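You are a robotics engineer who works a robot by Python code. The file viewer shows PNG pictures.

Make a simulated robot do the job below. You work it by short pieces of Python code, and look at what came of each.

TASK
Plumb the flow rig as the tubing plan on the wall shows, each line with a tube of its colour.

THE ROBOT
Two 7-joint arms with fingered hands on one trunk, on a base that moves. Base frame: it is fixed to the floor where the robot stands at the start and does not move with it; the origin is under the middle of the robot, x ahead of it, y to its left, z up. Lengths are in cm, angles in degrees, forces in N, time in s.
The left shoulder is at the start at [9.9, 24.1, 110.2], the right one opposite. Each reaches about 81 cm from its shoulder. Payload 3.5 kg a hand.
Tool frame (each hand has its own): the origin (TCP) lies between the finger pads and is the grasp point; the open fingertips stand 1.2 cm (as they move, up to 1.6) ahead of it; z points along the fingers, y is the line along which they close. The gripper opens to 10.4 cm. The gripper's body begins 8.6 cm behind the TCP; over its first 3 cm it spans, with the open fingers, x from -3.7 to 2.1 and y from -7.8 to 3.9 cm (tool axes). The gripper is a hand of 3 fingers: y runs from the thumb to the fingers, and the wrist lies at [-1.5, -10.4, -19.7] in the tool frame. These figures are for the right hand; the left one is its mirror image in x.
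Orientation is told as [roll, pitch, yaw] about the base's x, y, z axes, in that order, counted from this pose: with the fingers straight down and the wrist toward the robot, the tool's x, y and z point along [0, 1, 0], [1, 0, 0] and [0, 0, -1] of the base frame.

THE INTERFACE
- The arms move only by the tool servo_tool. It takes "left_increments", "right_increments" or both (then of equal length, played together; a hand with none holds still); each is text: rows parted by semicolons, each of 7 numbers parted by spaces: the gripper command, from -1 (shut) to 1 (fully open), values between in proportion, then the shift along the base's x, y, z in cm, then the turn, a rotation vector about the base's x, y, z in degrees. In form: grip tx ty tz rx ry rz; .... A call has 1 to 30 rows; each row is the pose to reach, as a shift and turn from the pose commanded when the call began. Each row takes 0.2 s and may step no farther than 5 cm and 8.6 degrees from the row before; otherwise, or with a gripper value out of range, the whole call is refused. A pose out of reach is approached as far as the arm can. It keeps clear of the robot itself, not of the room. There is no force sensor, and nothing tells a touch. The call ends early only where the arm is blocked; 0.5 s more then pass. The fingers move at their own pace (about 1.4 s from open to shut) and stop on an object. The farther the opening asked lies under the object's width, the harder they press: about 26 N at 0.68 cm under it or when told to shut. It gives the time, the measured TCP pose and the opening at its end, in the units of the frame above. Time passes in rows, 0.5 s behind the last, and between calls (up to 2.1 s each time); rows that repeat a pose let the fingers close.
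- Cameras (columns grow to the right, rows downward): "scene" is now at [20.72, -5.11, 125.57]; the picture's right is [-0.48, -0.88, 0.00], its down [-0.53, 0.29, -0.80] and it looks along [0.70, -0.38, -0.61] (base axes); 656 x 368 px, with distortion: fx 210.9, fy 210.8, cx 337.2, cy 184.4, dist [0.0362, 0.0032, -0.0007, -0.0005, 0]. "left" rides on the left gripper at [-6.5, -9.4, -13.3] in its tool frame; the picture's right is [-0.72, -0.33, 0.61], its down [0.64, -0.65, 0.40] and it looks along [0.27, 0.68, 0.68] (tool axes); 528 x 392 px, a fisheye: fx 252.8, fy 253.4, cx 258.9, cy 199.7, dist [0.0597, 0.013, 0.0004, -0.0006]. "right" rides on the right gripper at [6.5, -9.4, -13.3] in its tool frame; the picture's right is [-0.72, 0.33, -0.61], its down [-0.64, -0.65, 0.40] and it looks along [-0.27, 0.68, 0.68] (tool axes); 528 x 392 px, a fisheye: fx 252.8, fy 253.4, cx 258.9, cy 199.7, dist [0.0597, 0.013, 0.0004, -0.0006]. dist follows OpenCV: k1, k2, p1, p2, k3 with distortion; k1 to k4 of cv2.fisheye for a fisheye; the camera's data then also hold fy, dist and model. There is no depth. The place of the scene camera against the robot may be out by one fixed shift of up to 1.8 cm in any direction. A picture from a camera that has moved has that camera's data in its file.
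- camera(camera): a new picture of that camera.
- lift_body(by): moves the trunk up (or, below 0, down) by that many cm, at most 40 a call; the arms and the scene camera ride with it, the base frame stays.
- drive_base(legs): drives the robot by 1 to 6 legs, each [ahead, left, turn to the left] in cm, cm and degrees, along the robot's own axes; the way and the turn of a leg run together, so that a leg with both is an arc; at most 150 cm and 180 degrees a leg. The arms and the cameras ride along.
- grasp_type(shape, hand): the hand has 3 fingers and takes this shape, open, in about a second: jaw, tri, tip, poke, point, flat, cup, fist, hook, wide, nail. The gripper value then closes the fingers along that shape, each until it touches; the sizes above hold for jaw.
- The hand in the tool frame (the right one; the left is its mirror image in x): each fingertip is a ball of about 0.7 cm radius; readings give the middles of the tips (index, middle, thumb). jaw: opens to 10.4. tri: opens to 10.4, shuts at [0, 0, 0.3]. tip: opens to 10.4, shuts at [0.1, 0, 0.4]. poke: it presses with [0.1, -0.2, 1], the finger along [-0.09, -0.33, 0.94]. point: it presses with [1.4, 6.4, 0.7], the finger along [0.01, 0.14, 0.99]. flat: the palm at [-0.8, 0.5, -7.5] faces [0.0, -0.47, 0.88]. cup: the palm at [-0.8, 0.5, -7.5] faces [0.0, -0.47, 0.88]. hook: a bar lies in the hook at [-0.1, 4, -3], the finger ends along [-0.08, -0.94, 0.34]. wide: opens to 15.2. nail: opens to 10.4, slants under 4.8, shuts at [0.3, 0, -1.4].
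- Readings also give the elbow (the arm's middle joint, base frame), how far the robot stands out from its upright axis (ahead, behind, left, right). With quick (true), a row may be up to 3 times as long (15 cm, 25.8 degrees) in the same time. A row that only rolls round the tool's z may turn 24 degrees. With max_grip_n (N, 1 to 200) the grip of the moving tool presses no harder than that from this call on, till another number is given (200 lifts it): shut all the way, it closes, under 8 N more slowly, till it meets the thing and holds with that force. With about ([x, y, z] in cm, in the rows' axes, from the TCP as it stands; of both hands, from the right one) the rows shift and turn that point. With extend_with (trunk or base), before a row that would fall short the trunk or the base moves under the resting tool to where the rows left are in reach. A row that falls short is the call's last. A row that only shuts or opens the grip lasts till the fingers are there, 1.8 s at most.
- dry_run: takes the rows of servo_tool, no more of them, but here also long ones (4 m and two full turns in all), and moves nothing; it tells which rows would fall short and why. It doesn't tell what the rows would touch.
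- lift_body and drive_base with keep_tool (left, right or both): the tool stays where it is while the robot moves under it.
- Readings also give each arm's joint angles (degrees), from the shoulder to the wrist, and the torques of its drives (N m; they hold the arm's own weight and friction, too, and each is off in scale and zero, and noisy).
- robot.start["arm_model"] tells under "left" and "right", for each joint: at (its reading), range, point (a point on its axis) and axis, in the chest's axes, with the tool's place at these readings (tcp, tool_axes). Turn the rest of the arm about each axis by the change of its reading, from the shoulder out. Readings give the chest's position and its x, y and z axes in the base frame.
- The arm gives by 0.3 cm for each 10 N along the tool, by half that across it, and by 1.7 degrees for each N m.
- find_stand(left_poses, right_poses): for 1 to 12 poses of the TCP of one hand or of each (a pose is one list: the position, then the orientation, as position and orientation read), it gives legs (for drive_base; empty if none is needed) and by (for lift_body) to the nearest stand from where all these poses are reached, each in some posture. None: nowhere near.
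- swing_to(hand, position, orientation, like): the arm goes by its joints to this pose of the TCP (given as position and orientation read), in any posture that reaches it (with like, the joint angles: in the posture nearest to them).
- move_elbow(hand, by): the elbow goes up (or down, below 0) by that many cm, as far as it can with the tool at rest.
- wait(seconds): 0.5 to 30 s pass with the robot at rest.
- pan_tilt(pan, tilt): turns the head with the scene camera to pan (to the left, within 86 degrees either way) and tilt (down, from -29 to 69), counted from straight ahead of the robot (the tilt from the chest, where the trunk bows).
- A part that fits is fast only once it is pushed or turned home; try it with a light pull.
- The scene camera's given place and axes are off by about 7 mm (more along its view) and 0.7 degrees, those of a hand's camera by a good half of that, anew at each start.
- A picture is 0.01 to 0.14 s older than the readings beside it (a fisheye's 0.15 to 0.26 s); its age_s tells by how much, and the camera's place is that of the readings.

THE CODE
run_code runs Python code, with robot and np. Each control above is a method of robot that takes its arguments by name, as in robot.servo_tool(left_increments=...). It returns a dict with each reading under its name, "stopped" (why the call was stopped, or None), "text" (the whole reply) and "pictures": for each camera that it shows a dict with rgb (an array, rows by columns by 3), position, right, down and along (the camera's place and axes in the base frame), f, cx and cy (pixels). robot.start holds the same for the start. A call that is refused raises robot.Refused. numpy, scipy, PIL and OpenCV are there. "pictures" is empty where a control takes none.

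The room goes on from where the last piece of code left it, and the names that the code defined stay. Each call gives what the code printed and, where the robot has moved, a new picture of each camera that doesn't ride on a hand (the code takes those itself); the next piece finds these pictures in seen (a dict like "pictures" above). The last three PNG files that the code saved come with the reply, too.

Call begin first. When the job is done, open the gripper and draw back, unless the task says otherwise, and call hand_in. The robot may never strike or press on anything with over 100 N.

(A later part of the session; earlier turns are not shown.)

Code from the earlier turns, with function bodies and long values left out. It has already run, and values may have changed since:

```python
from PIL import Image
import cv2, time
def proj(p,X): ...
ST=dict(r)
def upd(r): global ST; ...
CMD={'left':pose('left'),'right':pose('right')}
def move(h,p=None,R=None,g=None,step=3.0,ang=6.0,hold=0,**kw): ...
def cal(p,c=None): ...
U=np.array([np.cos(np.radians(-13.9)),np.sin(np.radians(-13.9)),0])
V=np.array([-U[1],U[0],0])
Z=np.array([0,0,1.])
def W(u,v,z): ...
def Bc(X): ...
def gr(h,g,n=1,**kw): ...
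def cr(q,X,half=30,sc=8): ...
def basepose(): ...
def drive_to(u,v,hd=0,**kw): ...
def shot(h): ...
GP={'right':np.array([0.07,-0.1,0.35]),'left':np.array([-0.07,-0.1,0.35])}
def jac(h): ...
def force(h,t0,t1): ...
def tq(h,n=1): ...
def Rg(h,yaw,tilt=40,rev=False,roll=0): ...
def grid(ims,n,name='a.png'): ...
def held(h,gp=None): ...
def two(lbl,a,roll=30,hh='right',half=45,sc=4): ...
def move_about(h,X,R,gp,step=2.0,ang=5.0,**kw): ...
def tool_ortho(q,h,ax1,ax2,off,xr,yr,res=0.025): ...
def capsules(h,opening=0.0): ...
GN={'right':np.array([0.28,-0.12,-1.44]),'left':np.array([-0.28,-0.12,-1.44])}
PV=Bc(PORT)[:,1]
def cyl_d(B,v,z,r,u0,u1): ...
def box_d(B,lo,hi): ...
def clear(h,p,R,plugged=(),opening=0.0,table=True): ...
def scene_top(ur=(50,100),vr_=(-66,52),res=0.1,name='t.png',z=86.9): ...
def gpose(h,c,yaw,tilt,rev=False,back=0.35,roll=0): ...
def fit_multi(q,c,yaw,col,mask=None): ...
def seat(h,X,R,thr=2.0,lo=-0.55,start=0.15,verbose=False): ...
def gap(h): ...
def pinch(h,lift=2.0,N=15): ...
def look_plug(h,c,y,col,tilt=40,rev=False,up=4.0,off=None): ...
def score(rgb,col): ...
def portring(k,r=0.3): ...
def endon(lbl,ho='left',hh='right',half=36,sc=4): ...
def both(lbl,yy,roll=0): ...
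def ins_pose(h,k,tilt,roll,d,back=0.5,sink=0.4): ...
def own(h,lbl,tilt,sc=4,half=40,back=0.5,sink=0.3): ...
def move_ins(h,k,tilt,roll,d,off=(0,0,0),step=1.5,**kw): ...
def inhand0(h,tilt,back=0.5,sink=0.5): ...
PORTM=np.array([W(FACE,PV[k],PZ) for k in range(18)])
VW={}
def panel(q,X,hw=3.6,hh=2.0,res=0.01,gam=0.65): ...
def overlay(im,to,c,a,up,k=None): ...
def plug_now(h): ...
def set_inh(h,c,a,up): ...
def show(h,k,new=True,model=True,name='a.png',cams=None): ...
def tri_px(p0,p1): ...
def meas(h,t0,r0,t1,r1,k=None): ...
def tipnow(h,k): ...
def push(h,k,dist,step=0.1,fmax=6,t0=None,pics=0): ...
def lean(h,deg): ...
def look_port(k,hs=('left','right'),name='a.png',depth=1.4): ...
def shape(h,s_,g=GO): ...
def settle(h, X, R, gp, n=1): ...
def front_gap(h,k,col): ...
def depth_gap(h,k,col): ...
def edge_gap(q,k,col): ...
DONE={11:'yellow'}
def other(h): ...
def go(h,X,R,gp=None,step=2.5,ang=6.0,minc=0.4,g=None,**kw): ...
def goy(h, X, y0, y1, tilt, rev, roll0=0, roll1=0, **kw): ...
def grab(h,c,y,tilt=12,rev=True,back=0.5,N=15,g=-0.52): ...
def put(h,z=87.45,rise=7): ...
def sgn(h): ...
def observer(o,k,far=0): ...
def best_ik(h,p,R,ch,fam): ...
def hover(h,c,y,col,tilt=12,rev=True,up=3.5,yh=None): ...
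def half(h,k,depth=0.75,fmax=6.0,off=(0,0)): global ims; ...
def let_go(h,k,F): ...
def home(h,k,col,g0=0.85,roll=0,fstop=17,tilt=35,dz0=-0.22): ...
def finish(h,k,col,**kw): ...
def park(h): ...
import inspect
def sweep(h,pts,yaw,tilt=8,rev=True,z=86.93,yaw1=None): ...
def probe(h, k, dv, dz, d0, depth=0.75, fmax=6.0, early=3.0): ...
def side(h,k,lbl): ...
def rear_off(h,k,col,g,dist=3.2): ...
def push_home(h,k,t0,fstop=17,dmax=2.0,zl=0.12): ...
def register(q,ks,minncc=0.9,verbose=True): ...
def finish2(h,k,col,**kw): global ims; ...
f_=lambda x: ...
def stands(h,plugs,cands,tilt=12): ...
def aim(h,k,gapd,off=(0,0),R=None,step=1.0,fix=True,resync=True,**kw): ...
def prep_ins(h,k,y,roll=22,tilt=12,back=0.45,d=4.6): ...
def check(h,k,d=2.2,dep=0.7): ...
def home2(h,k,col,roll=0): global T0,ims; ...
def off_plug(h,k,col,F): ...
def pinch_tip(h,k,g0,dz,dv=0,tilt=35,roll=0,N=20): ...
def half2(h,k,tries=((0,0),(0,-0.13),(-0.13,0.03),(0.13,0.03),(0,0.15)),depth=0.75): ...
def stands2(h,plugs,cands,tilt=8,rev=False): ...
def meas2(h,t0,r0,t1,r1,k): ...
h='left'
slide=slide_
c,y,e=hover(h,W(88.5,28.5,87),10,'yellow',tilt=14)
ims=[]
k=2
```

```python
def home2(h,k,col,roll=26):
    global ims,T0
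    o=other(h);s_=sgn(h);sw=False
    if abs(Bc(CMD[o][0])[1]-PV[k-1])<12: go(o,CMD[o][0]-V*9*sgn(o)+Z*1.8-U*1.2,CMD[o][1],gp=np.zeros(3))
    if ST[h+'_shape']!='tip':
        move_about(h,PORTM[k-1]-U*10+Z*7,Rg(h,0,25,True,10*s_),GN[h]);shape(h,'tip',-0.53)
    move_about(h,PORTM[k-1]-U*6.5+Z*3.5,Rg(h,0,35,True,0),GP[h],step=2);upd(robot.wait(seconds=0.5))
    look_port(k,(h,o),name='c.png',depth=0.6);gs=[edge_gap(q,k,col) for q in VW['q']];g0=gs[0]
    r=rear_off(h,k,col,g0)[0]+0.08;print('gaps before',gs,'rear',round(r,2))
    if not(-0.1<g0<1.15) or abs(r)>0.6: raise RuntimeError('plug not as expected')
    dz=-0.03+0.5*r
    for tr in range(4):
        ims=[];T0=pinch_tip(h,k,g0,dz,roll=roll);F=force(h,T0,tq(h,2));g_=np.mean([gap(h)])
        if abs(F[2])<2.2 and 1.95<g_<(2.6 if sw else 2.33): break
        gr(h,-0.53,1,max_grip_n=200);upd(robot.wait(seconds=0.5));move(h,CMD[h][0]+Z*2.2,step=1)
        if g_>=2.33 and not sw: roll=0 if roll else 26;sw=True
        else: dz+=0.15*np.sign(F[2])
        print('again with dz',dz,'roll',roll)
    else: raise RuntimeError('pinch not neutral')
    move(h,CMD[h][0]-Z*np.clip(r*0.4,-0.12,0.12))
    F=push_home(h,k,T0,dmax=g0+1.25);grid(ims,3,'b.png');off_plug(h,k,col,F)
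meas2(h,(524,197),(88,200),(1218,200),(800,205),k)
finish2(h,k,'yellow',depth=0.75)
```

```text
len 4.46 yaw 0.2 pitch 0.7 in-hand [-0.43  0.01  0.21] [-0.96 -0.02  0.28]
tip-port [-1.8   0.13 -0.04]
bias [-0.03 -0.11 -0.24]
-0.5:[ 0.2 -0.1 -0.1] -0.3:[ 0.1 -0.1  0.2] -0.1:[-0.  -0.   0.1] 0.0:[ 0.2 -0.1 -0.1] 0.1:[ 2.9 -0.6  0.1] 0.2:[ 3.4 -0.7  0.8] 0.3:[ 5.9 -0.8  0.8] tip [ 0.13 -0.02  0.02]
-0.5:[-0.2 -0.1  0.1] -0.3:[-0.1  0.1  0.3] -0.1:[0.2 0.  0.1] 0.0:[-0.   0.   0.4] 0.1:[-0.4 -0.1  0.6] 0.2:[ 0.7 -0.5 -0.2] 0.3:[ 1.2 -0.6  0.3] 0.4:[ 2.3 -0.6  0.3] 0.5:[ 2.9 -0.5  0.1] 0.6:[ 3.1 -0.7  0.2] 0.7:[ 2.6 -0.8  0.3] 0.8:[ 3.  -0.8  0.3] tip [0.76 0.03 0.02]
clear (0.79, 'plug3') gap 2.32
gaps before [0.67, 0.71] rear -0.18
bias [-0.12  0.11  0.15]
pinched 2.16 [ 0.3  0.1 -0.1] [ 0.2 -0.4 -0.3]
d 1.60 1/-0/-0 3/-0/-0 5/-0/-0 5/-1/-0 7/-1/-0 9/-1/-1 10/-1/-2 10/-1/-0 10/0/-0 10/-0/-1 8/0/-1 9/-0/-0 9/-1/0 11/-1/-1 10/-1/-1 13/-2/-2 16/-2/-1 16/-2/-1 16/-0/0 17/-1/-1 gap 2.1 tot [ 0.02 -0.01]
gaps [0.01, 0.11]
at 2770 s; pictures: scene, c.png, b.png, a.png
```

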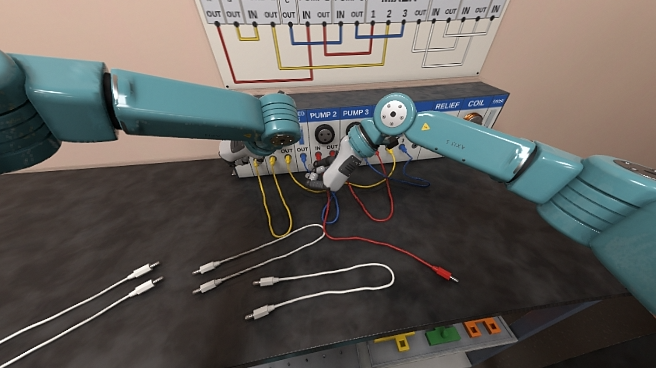

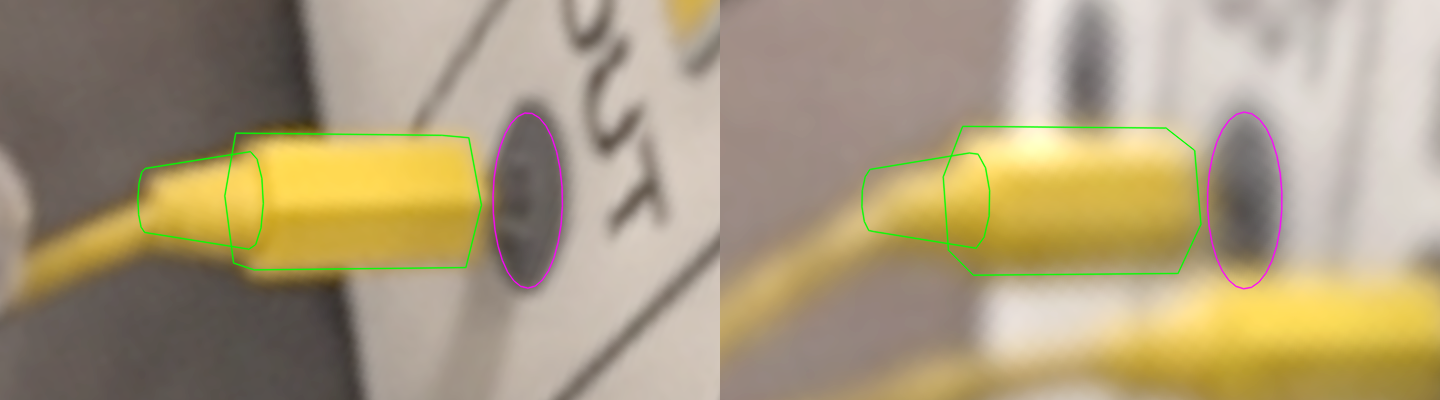

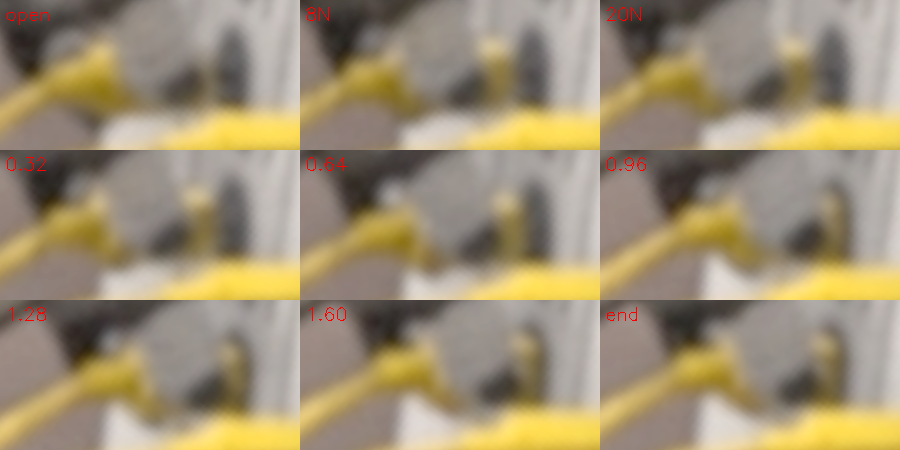

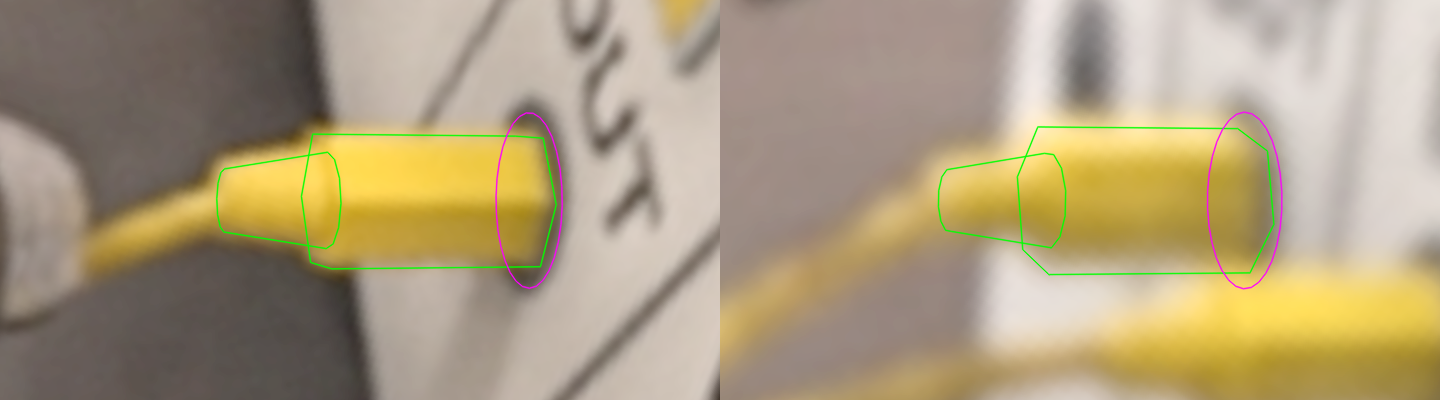

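```python
DONE[2]='yellow';park('left')
drive_to(18,-12,-8)
q=scene_top((48,100),(-45,35),0.08)
stands('left',[(58.3,-28,-135),(62,-8,-120),(72,12,-70)],[basepose()],14)
h='left';ims=[]
go(h,W(66,0,104),Rg(h,-60,15,True),gp=np.zeros(3))
go(h,W(62,-20,102),Rg(h,-120,12,True),gp=np.zeros(3))
c,y,e=hover(h,W(58.3,-28,87),-135,'red',tilt=14);grid(ims,2);print(ST['left_joint angles'])
```

```text
base [ 18.  -12.   -9.8]
(np.float64(17.97737869453137), np.float64(-11.992512467094194), -9.799999999999999) [30, 8, 14]
plug [ 57.82 -27.96  87.  ] -136.4 fit 0.138
[111.4, 18.1, -107.8, 115.1, -122.8, 47.5, -96.8]
at 2790 s; pictures: scene, t.png, a.png
```

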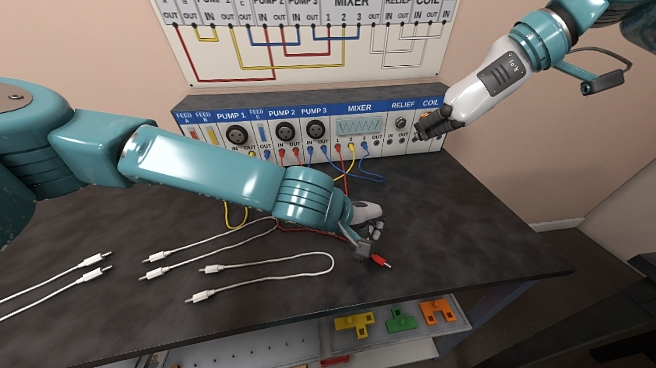

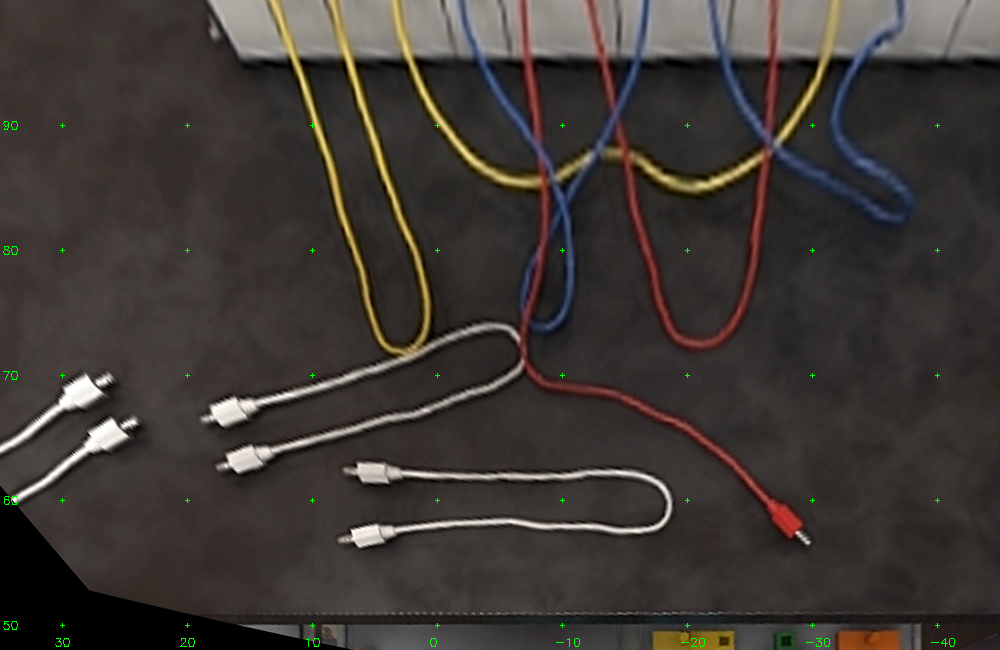

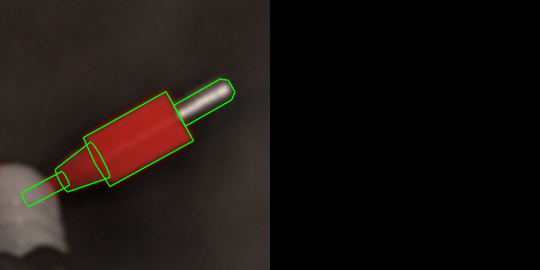

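```python
ims=[];grab(h,c,y,tilt=14,back=0.5);grid(ims,1,'b.png')
go(h,W(59,-26,97),CMD[h][1],step=1.5)
go(h,W(64,-14,99),Rg(h,-115,14,True),step=2,ang=4)
drive_to(20,3,-10);print(Bc(held(h)),gap(h))
go(h,W(71,12,98),Rg(h,-75,14,True),step=2,ang=4)
go(h,W(77,19,97),Rg(h,-20,14,True,-10),step=2,ang=4)
go(h,W(81,17,94),Rg(h,0,14,True,-20),step=2,ang=4)
drive_to(22,3,-10,keep_tool='left');print(gap(h))
q=cal(shot(h));Image.fromarray(cr(q,held(h),half=100,sc=3)).save('a.png')
```

```text
touch dz -0.15 [-0.5, 0.6, -0.1, 0.5, -2.1] z 86.75
gap 2.52 2.42
base [19.4  2.5 -9.4]
[65.88  0.98 98.96] 2.43
base [22.2  3.  -9.7]
2.4
at 2819 s; pictures: scene, b.png, a.png
```

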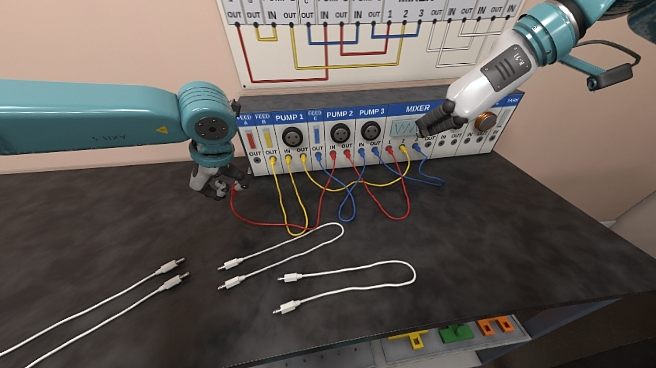

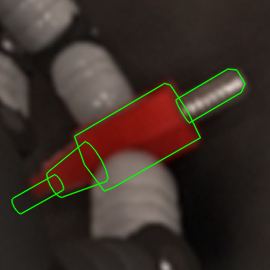

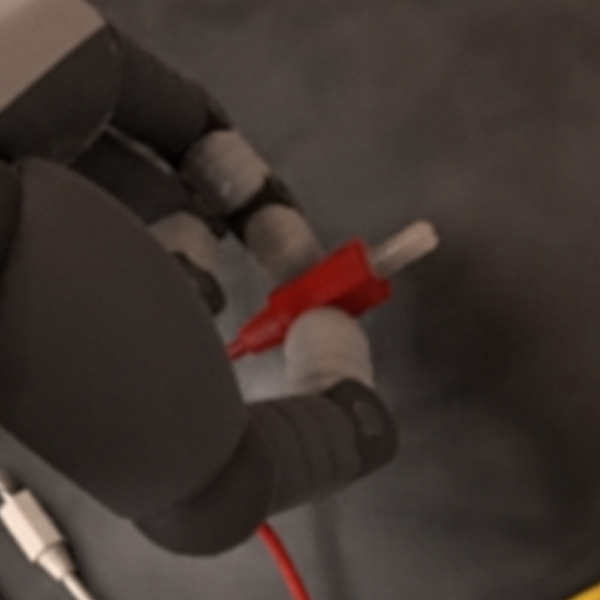

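```python
k=1;PITCH=0
prep_ins(h,k,0,tilt=14,d=3.6)
```

```text
gap 2.43 [112.1, 26.2, -104.9, 70.6, -96.6, 88.8, -29.5]
reg [1] [ 0.09 -0.13 -0.05  0.02 -0.    0.05] res 0.03
model tip/rear px [[[511, 200], [80, 200]], [[1215, 200], [801, 200]]]
at 2827 s; pictures: scene, a.png
```

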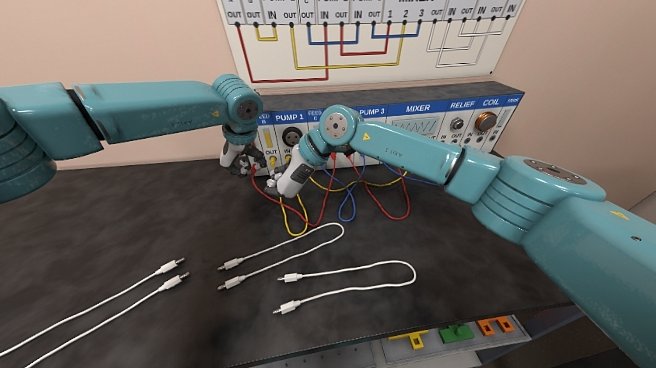

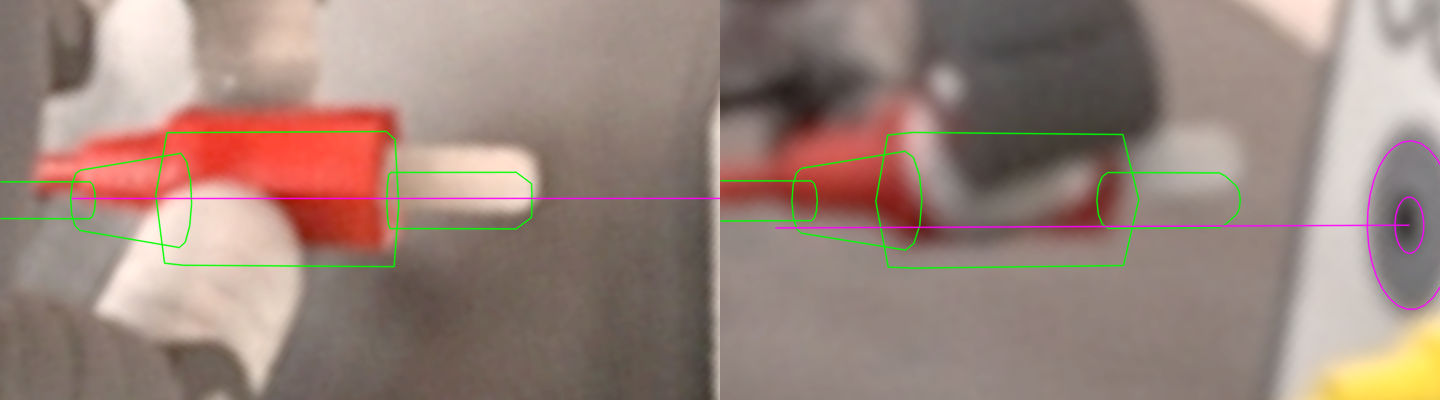

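```python
meas(h,(519,180),(88,172),(1216,166),(795,170),k)
PITCH=1;check(h,k,1.8)
```

```text
len 4.41 yaw -1.8 pitch 1.8 in-hand [-0.57  0.03  0.15] [-0.97 -0.04  0.23]
tip-port [-2.14  0.06  0.63]
reg [1] [ 0.09 -0.12 -0.05  0.02 -0.    0.05] res 0.03
model tip/rear px [[[510, 200], [83, 201]], [[1215, 198], [801, 204]]]
(0.58, 'plug2') [111.1, 24.5, -104.9, 67.6, -96.0, 89.2, -29.4] 2.38
at 2829 s; pictures: scene, a.png
```

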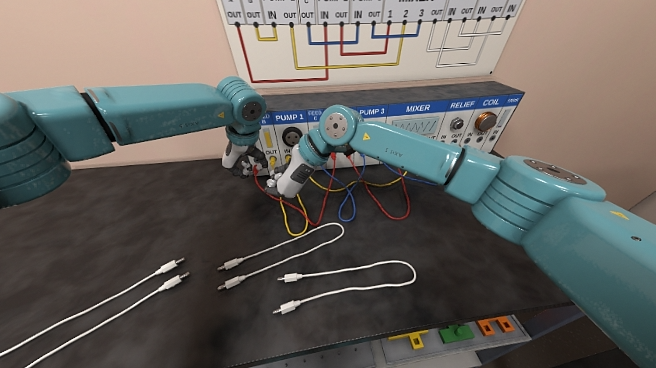

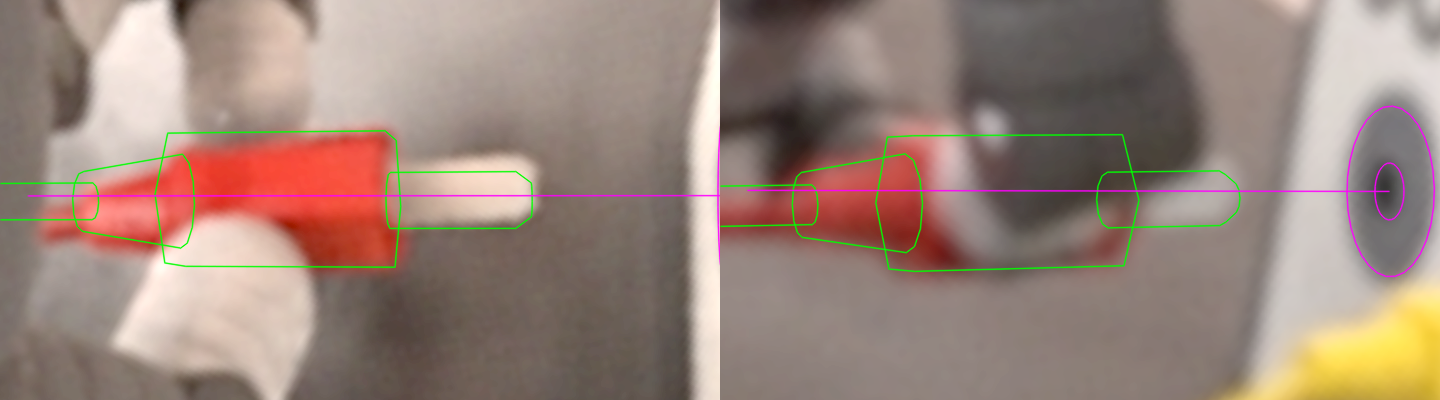

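```python
meas(h,(518,187),(88,219),(1218,194),(797,206),k)
check(h,k,1.7)
```

```text
len 4.52 yaw 3.3 pitch 0.8 in-hand [-0.66  0.01  0.17] [-0.98  0.02  0.21]
tip-port [-1.77  0.1  -0.07]
reg [1] [ 0.1  -0.14 -0.05  0.02 -0.    0.06] res 0.03
model tip/rear px [[[510, 198], [81, 203]], [[1214, 198], [803, 205]]]
(0.64, 'plug2') [111.3, 25.3, -104.9, 68.3, -96.4, 88.4, -32.0] 2.41
at 2831 s; pictures: scene, a.png
```

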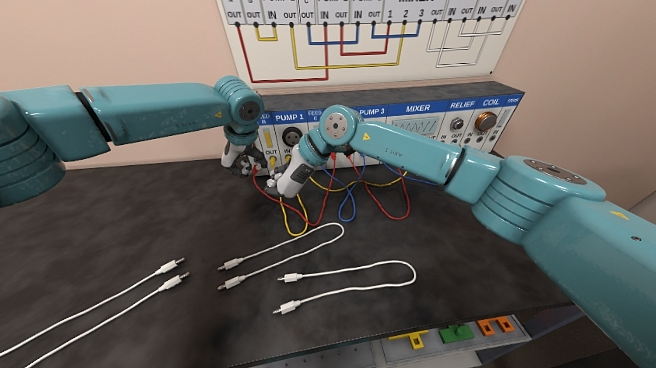

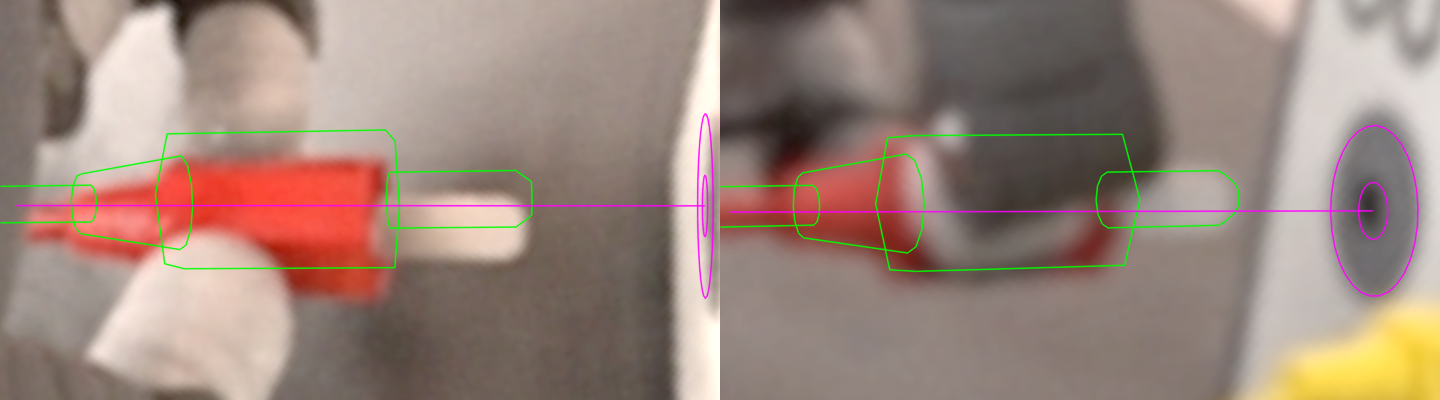

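```python
print(h,k,sorted(DONE),gap(h))
meas2(h,(507,228),(75,222),(1214,202),(795,208),k)
finish2(h,k,'red',depth=0.75)
```

```text
left 1 [2, 3, 4, 5, 6, 7, 8, 9, 10, 11, 12] 2.41
len 4.41 yaw -0.9 pitch 1.2 in-hand [-0.56 -0.21  0.21] [-0.98 -0.01  0.21]
tip-port [-1.77 -0.24  0.18]
bias [ 0.11 -0.02 -0.21]
-0.5:[ 0.1 -0.  -0.3] -0.3:[ 0.1 -0.3 -0.2] -0.1:[ 0.  -0.2  0.1] 0.0:[ 0.  -0.2  0.3] 0.1:[ 0.1  0.1 -0.1] 0.2:[ 0.2 -0.4  0.3] 0.3:[ 0.4 -0.4  0.2] 0.4:[ 1.  -0.5  1.1] 0.5:[ 1.9 -0.3  0.8] 0.6:[ 3.8 -0.5  0.8] 0.7:[ 6.1 -0.1  1.9] tip [ 0.61  0.18 -0.07]
clear (0.85, 'plug2') gap 1.95
gaps before [1.15, 1.39] rear -0.17
Traceback (most recent call last):
  File "code207", line 3, in <module>
    finish2(h,k,'red',depth=0.75)
    ~~~~~~~^^^^^^^^^^^^^^^^^^^^^^
  File "code145", line 45, in finish2
    let_go(h,k,F);home2(h,k,col)
                  ~~~~~^^^^^^^^^
  File "code201", line 10, in home2
    if not(-0.1<g0<1.15) or abs(r)>0.6: raise RuntimeError('plug not as expected')
                                        ^^^^^^^^^^^^^^^^^^^^^^^^^^^^^^^^^^^^^^^^^^
RuntimeError: plug not as expected
at 2859 s; pictures: scene, c.png
```

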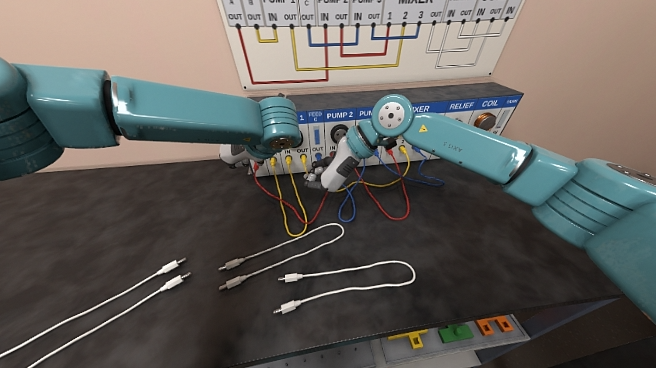

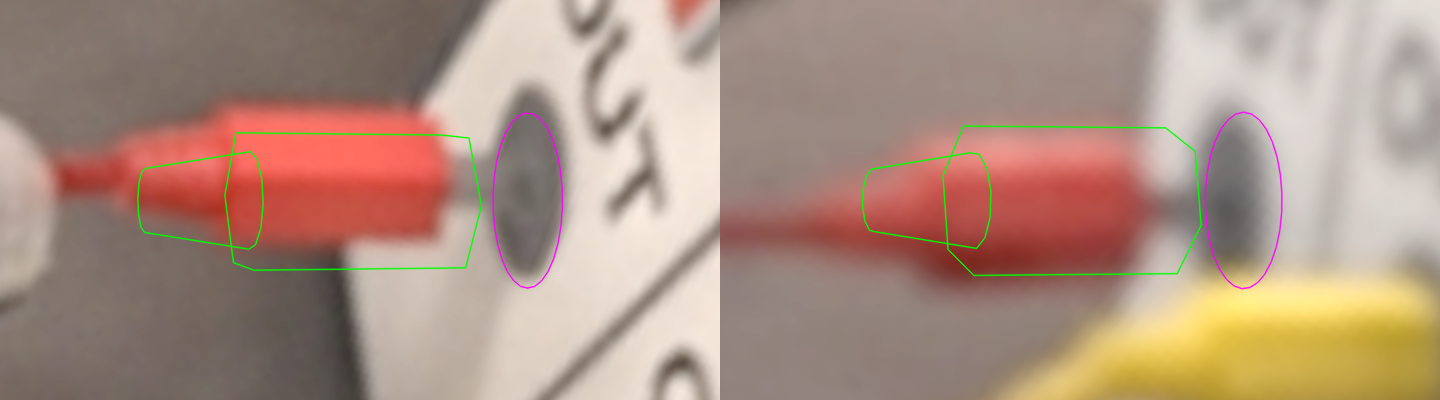

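```python
def lat_off(q,k,col,dist):
    X=PORTM[k-1]-U*dist;d=X-q['position'];d-=U*(d@U);d/=np.linalg.norm(d);sd=np.cross(U,d)
    S=score(q['rgb'],col);ds=np.arange(-1.2,1.2,0.02);pr_=[]
    for du in (-0.2,0,0.2):
        uv=proj(q,X+U*du+ds[:,None]*sd).astype(np.float32);pr_.append(cv2.remap(S,uv[None,:,0],uv[None,:,1],cv2.INTER_LINEAR)[0])
    pr_=np.mean(pr_,0);w=(pr_>(pr_.max()+pr_.min())/2)*1.0
    return float((w@ds)/w.sum()),Bc(sd)[1:]
def body_off(h,k,col,dist,n=4):
    A=[];b=[];o=other(h)
    for i in range(n):
        for hh in (h,o):
            move(hh,CMD[hh][0]+Z*0.3*(-1)**i);upd(robot.wait(seconds=0.6))
            r,sd=lat_off(cal(shot(hh)),k,col,dist);A.append(sd);b.append(r)
    print(np.round(b,2));return np.linalg.lstsq(np.array(A),np.array(b),rcond=None)[0]
off=body_off(h,k,'red',2.6);print(off)
look_port(k,(h,other(h)),depth=0.3);print([edge_gap(q,k,'red') for q in VW['q']])
```

```text
[ 0.16 -0.1   0.07 -0.09  0.11 -0.06  0.13 -0.15]
[ 0.22 -0.18]
[1.18, 1.21]
at 2868 s; pictures: scene, a.png
```

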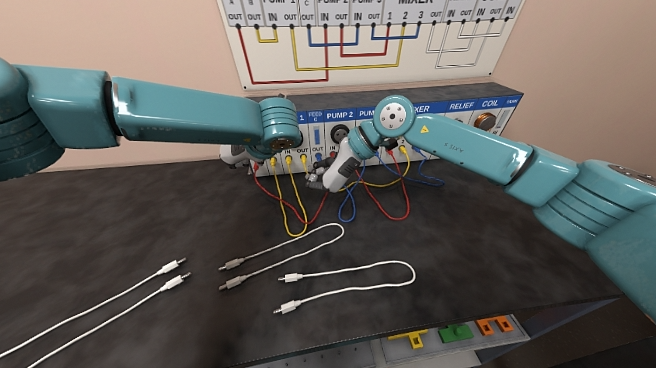

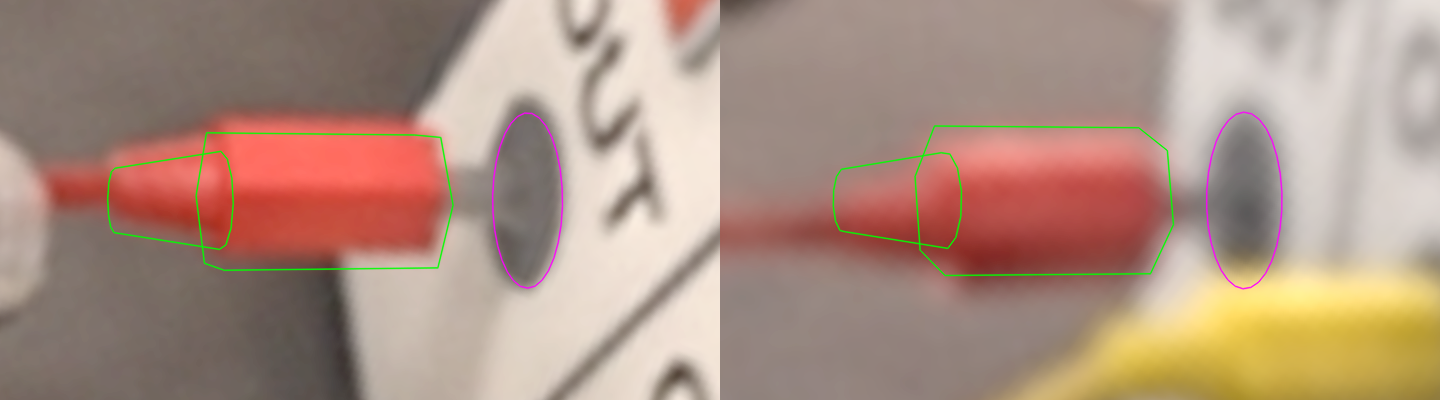

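```python
gr(h,-0.45,1,max_grip_n=200)
ims=[];T0=pinch_tip(h,k,1.15,-0.13,0.18,roll=25,N=16);print(rear_off(h,k,'red',1.15));grid(ims,3,'b.png');look_port(k,(h,other(h)),depth=0.3)
```

```text
bias [ 0.02 -0.05  0.25]
pinched 2.22 [ 0.6 -0.   0.5] [0.4 0.1 0.1]
(-0.13303322393488873, array([-0.  ,  0.32,  0.95]))
at 2883 s; pictures: scene, b.png, a.png
```

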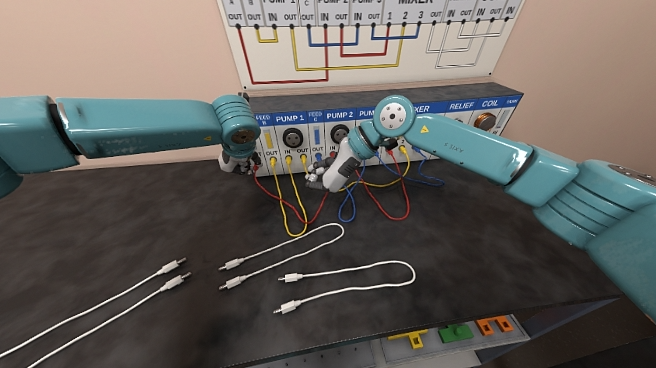

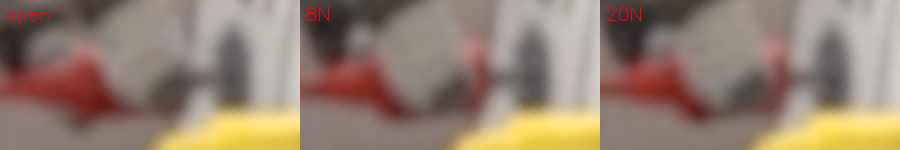

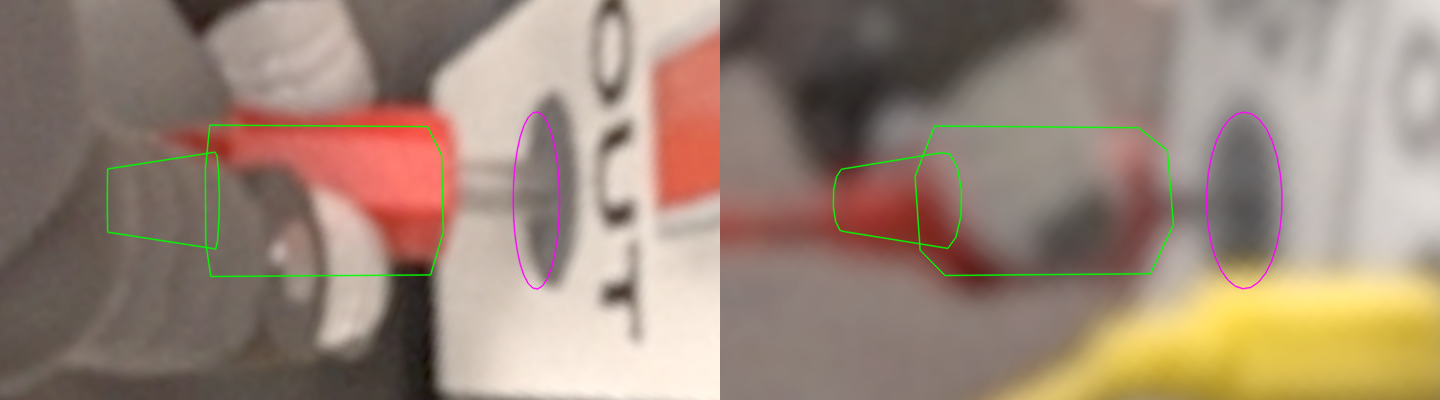

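```python
move(h,CMD[h][0]+W(0,-0.08,0.1));gr(h,-1,1,max_grip_n=20)
ims=[];F=push_home(h,k,T0,dmax=2.5);grid(ims,3,'b.png')
print(F)
if F[0]>10: off_plug(h,k,'red',F)
```

```text
d 1.76 3/-1/1 4/-1/1 3/-1/0 3/-1/0 3/-1/0 4/-1/0 5/-1/0 5/-1/0 7/-1/-0 7/-1/0 9/-2/0 11/-1/-0 11/-1/-0 13/-1/-0 13/-2/-1 9/-1/-1 8/-1/-1 11/-1/-1 13/0/-0 16/0/-0 16/1/-0 18/0/0 gap 2.16 tot [ 0.03 -0.02]
[18.42  0.07  0.15]
gaps [0.07, 0.2]
at 2911 s; pictures: scene, b.png, a.png
```

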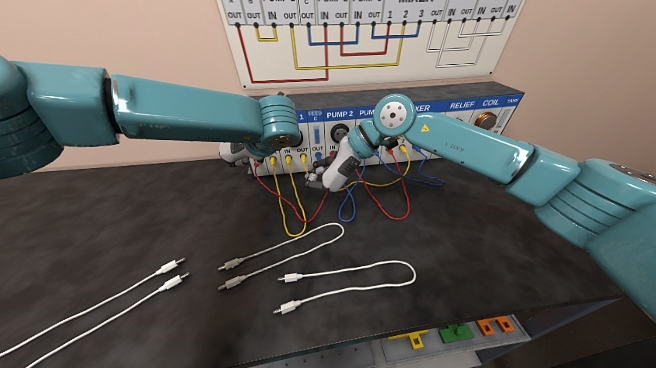

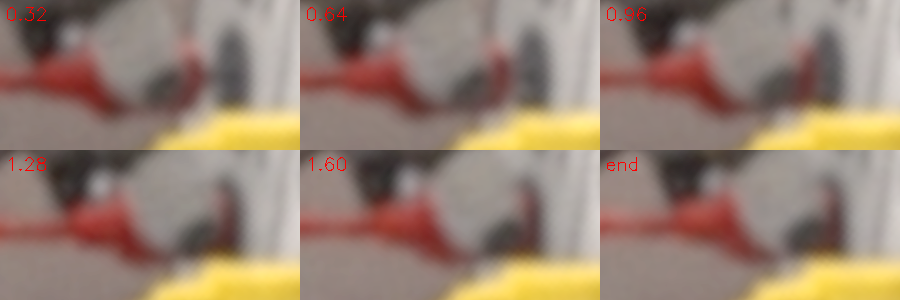

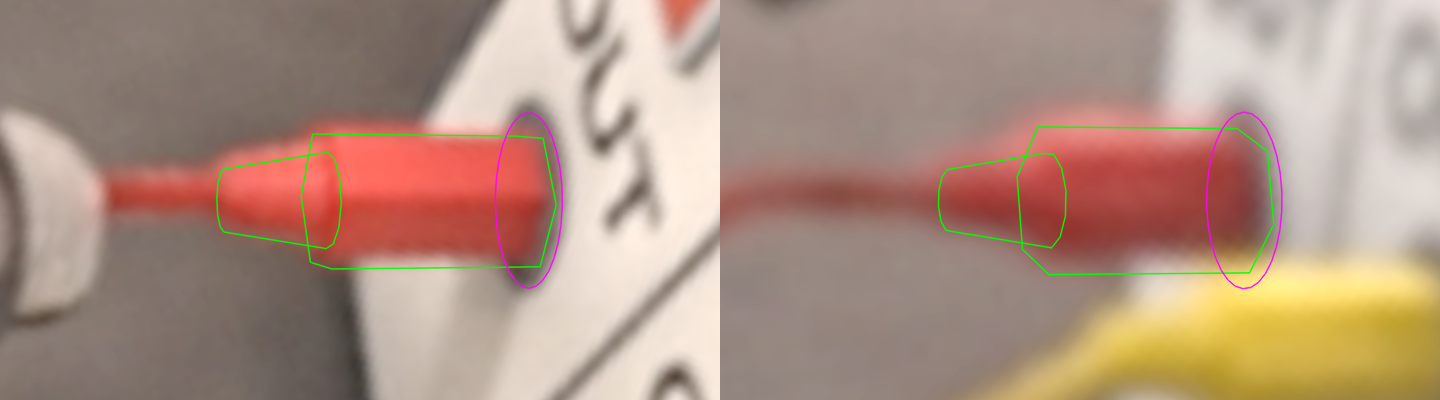

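```python
DONE[1]='red';park('left')
drive_to(18,-5,5)
q=scene_top((48,100),(-45,55),0.08)
stands('right',[(60,-16,20),(61,-38,20),(61,-15,90),(66,-15,90)],[basepose()],8)
```

```text
base [17.8 -5.   5.1]
(np.float64(17.792695886778944), np.float64(-5.002176834199255), 5.1) [17, 3, 1, 11]
at 2921 s; pictures: scene, t.png
```

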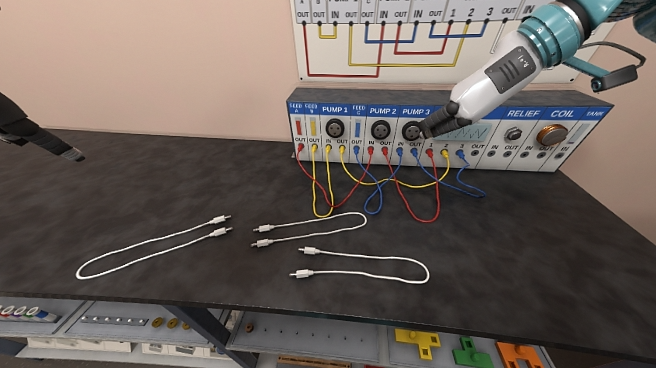

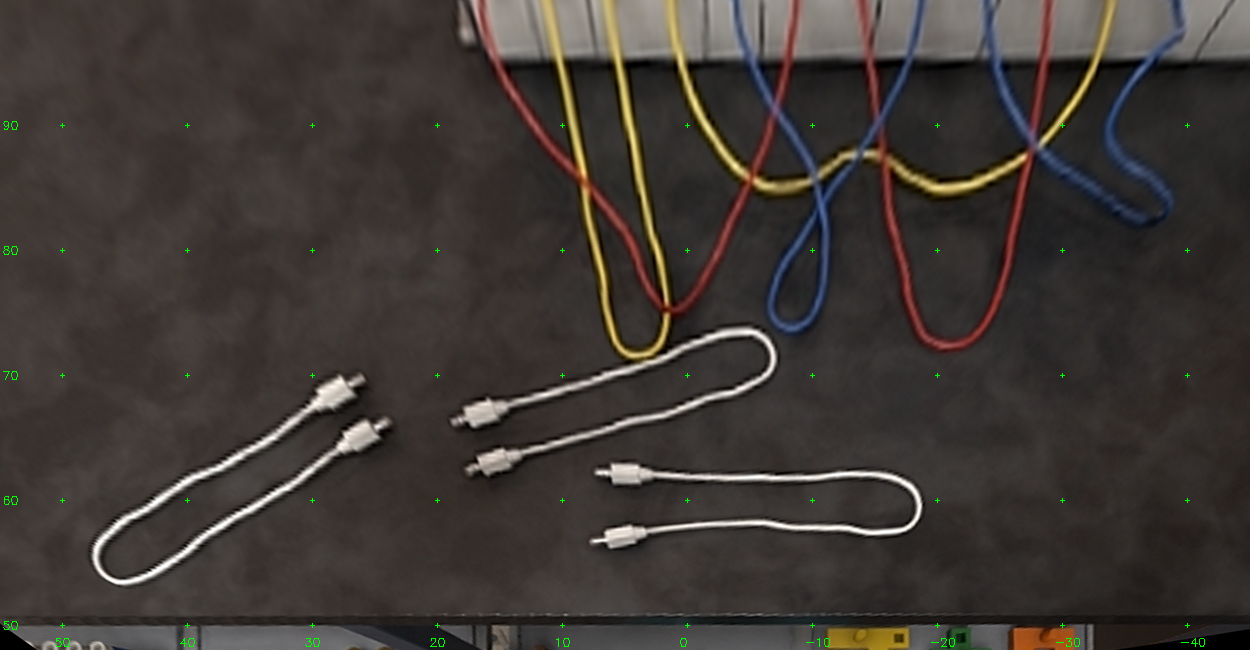

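```python
stands('right',[(60,-16,10),(61,-38,10),(61,-15,90),(66,-15,90),(66,-15,60)],[(12,-5,5),(10,-10,5),(12,-15,0),(12,-20,5),(16,-20,5),(16,-20,-10)],10)
```

```text
(12, -5, 5) [21, 13, 13, 24, 25]
(10, -10, 5) [20, 16, 21, 30, 33]
(12, -15, 0) [14, 20, 27, 33, 31]
(12, -20, 5) [12, 20, 29, 33, 28]
(16, -20, 5) [11, 16, 22, 31, 27]
(16, -20, -10) [None, 22, 22, 22, 10]
at 2921 s; pictures: none, as the robot has not moved
```

```python
drive_to(11,-11,5)
h='right';ims=[]
go(h,W(62,-22,104),Rg(h,10,15,True),gp=np.zeros(3))
sweep(h,[(59.9,-15.5),(60,-28),(60.5,-38)],10)
go(h,W(64,-40,108),Rg(h,30,15,True),gp=np.zeros(3))
q=scene_top((48,100),(-50,30),0.08)
```

```text
base [ 11.4 -10.3   5.5]
z 86.83311785229311
at 2941 s; pictures: scene, t.png
```

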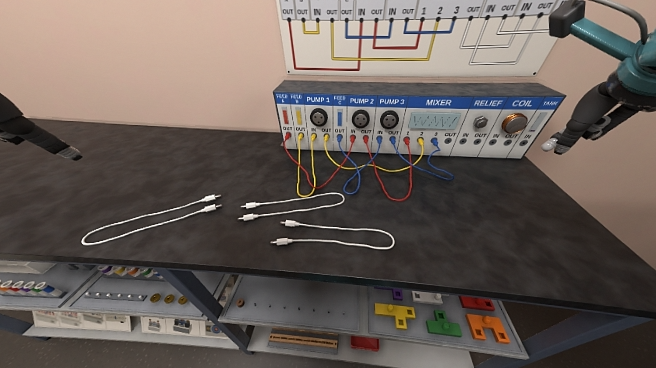

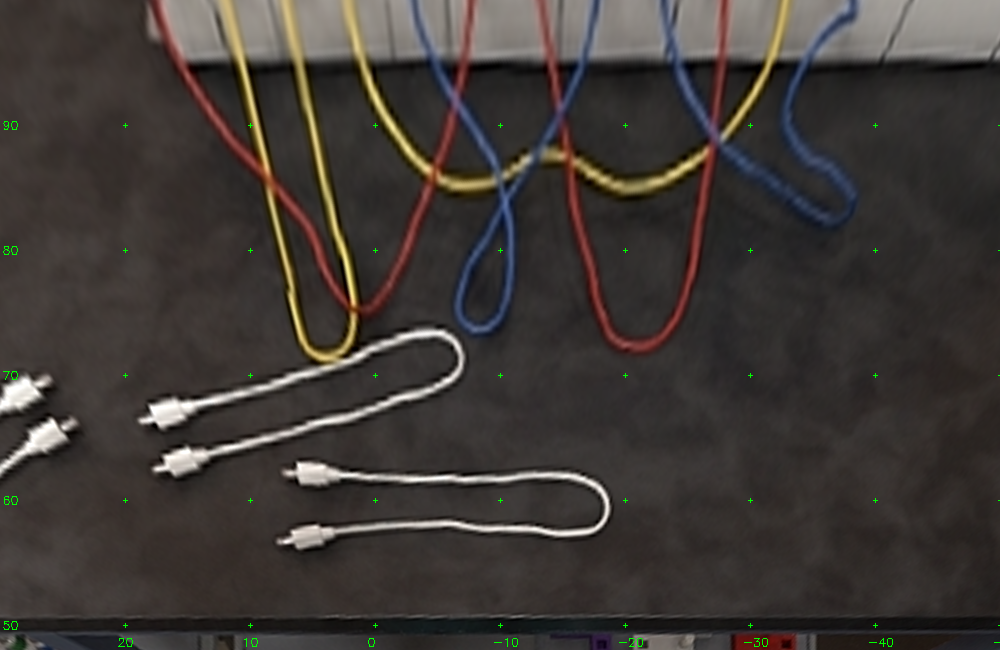

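```python
stands('right',[(57.3,5.3,100),(56,13,95)],[(10,5,5),(10,10,5),(8,15,5)],10)
drive_to(10,8,5)
h='right';ims=[]
go(h,W(60,-4,104),Rg(h,80,12,True),gp=np.zeros(3))
slide(h,W(57.2,5.3,87),100,'white',W(56,13,87),95)
c,y,e=hover(h,W(56,13,87),95,'white',tilt=14);grid(ims,2)
```

```text
(10, 5, 5) [19, 28]
(10, 10, 5) [14, 20]
(8, 15, 5) [15, 18]
base [10.1  7.3  5.2]
plug [56.94  5.43 87.  ] 101.6 fit 0.066
gap 2.53
gap 2.53
plug [55.79 12.95 87.  ] 94.9 fit 0.079
at 2963 s; pictures: scene, a.png
```

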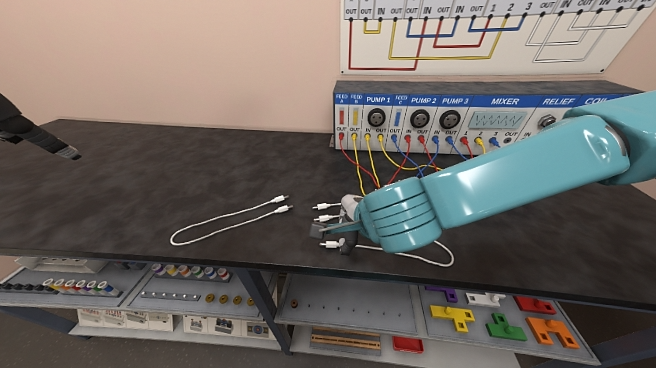

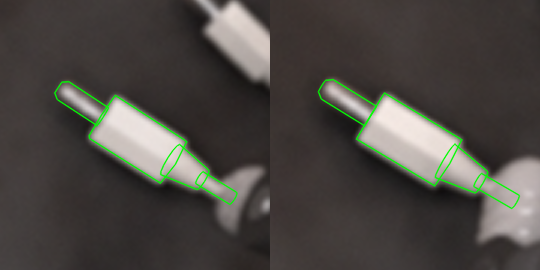

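```python
ims=[];grab(h,c,y,tilt=14,back=0.5);grid(ims,1,'b.png')
go(h,W(60,11,95),Rg(h,80,14,True),step=1.5,ang=4)
go(h,W(65,-2,96),Rg(h,30,14,True),step=2,ang=4)
go(h,W(67,-14,95),Rg(h,0,14,True,10),step=2,ang=4)
drive_to(16,-10,5,keep_tool='right');print(gap(h))
go(h,W(72,-32,94),Rg(h,0,14,True,15),step=2,ang=4)
drive_to(21,-26,5,keep_tool='right');print(gap(h),Bc(CMD['left'][0]))
q=cal(shot(h));Image.fromarray(cr(q,held(h),half=100,sc=3)).save('a.png')
```

```text
touch dz -0.35 [-1.1, 0.3, 0.0, -0.9, -0.3, -1.4, -2.4] z 86.80
gap 2.41 2.44
base [ 16.  -10.5   5.2]
2.44
base [ 21.2 -25.4   5.6]
2.33 [ 63.54  17.12 109.77]
at 2997 s; pictures: scene, b.png, a.png
```

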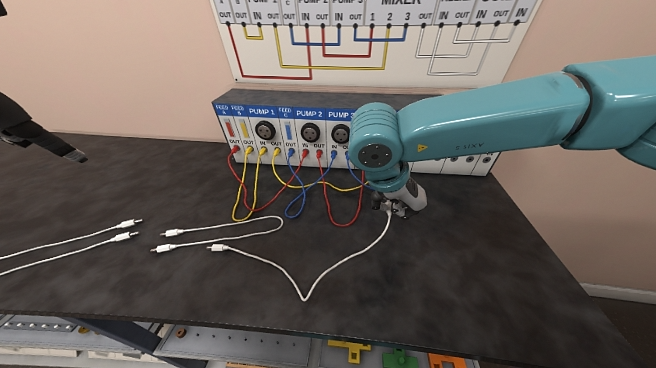

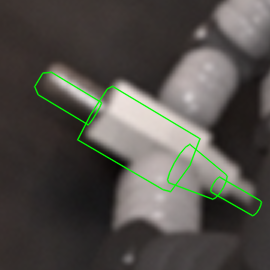

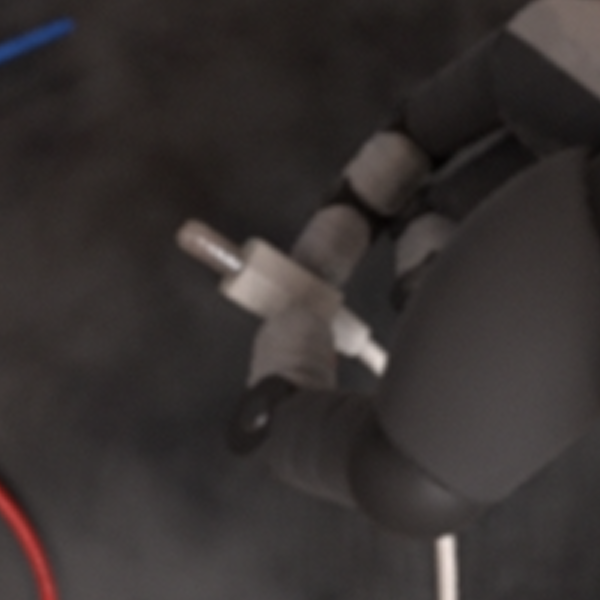

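```python
k=13;PITCH=0
prep_ins(h,k,0,tilt=14)
```

```text
gap 2.43 [111.3, 21.8, -106.5, 65.2, -95.6, 85.9, -34.4]
reg [13, 14, 15] [-0.08 -0.13 -0.12  0.02 -0.    0.09] res 0.45
model tip/rear px [[[511, 200], [77, 200]], [[944, 200], [1361, 201]]]
at 3011 s; pictures: scene, a.png
```

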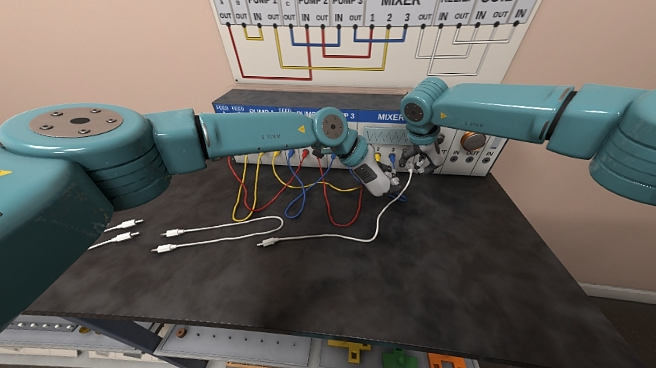

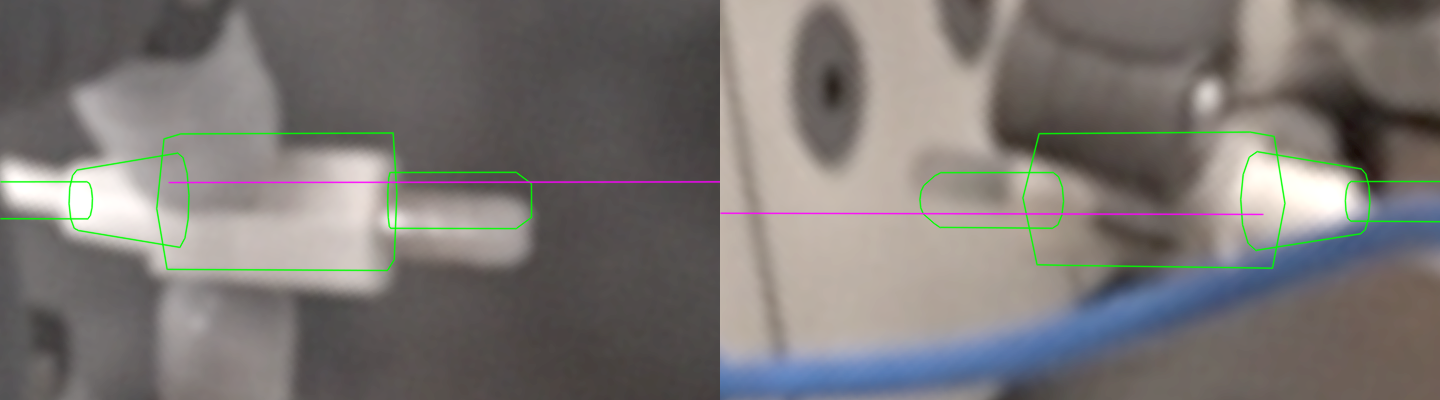

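```python
meas(h,(510,231),(72,200),(936,172),(1360,212),k)
PITCH=2;check(h,k,2.0)
```

```text
len 4.52 yaw -2.6 pitch 4.5 in-hand [0.5  0.07 0.27] [0.99 0.01 0.16]
tip-port [-3.26 -0.38  0.35]
reg [13] [-0.2  -0.06 -0.01  0.   -0.02  0.07] res 0.03
model tip/rear px [[[510, 202], [82, 196]], [[947, 195], [1356, 211]]]
(-0.52, 'relief') [109.4, 17.5, -106.0, 54.8, -94.0, 86.2, -43.1] 2.32
at 3013 s; pictures: scene, a.png
```

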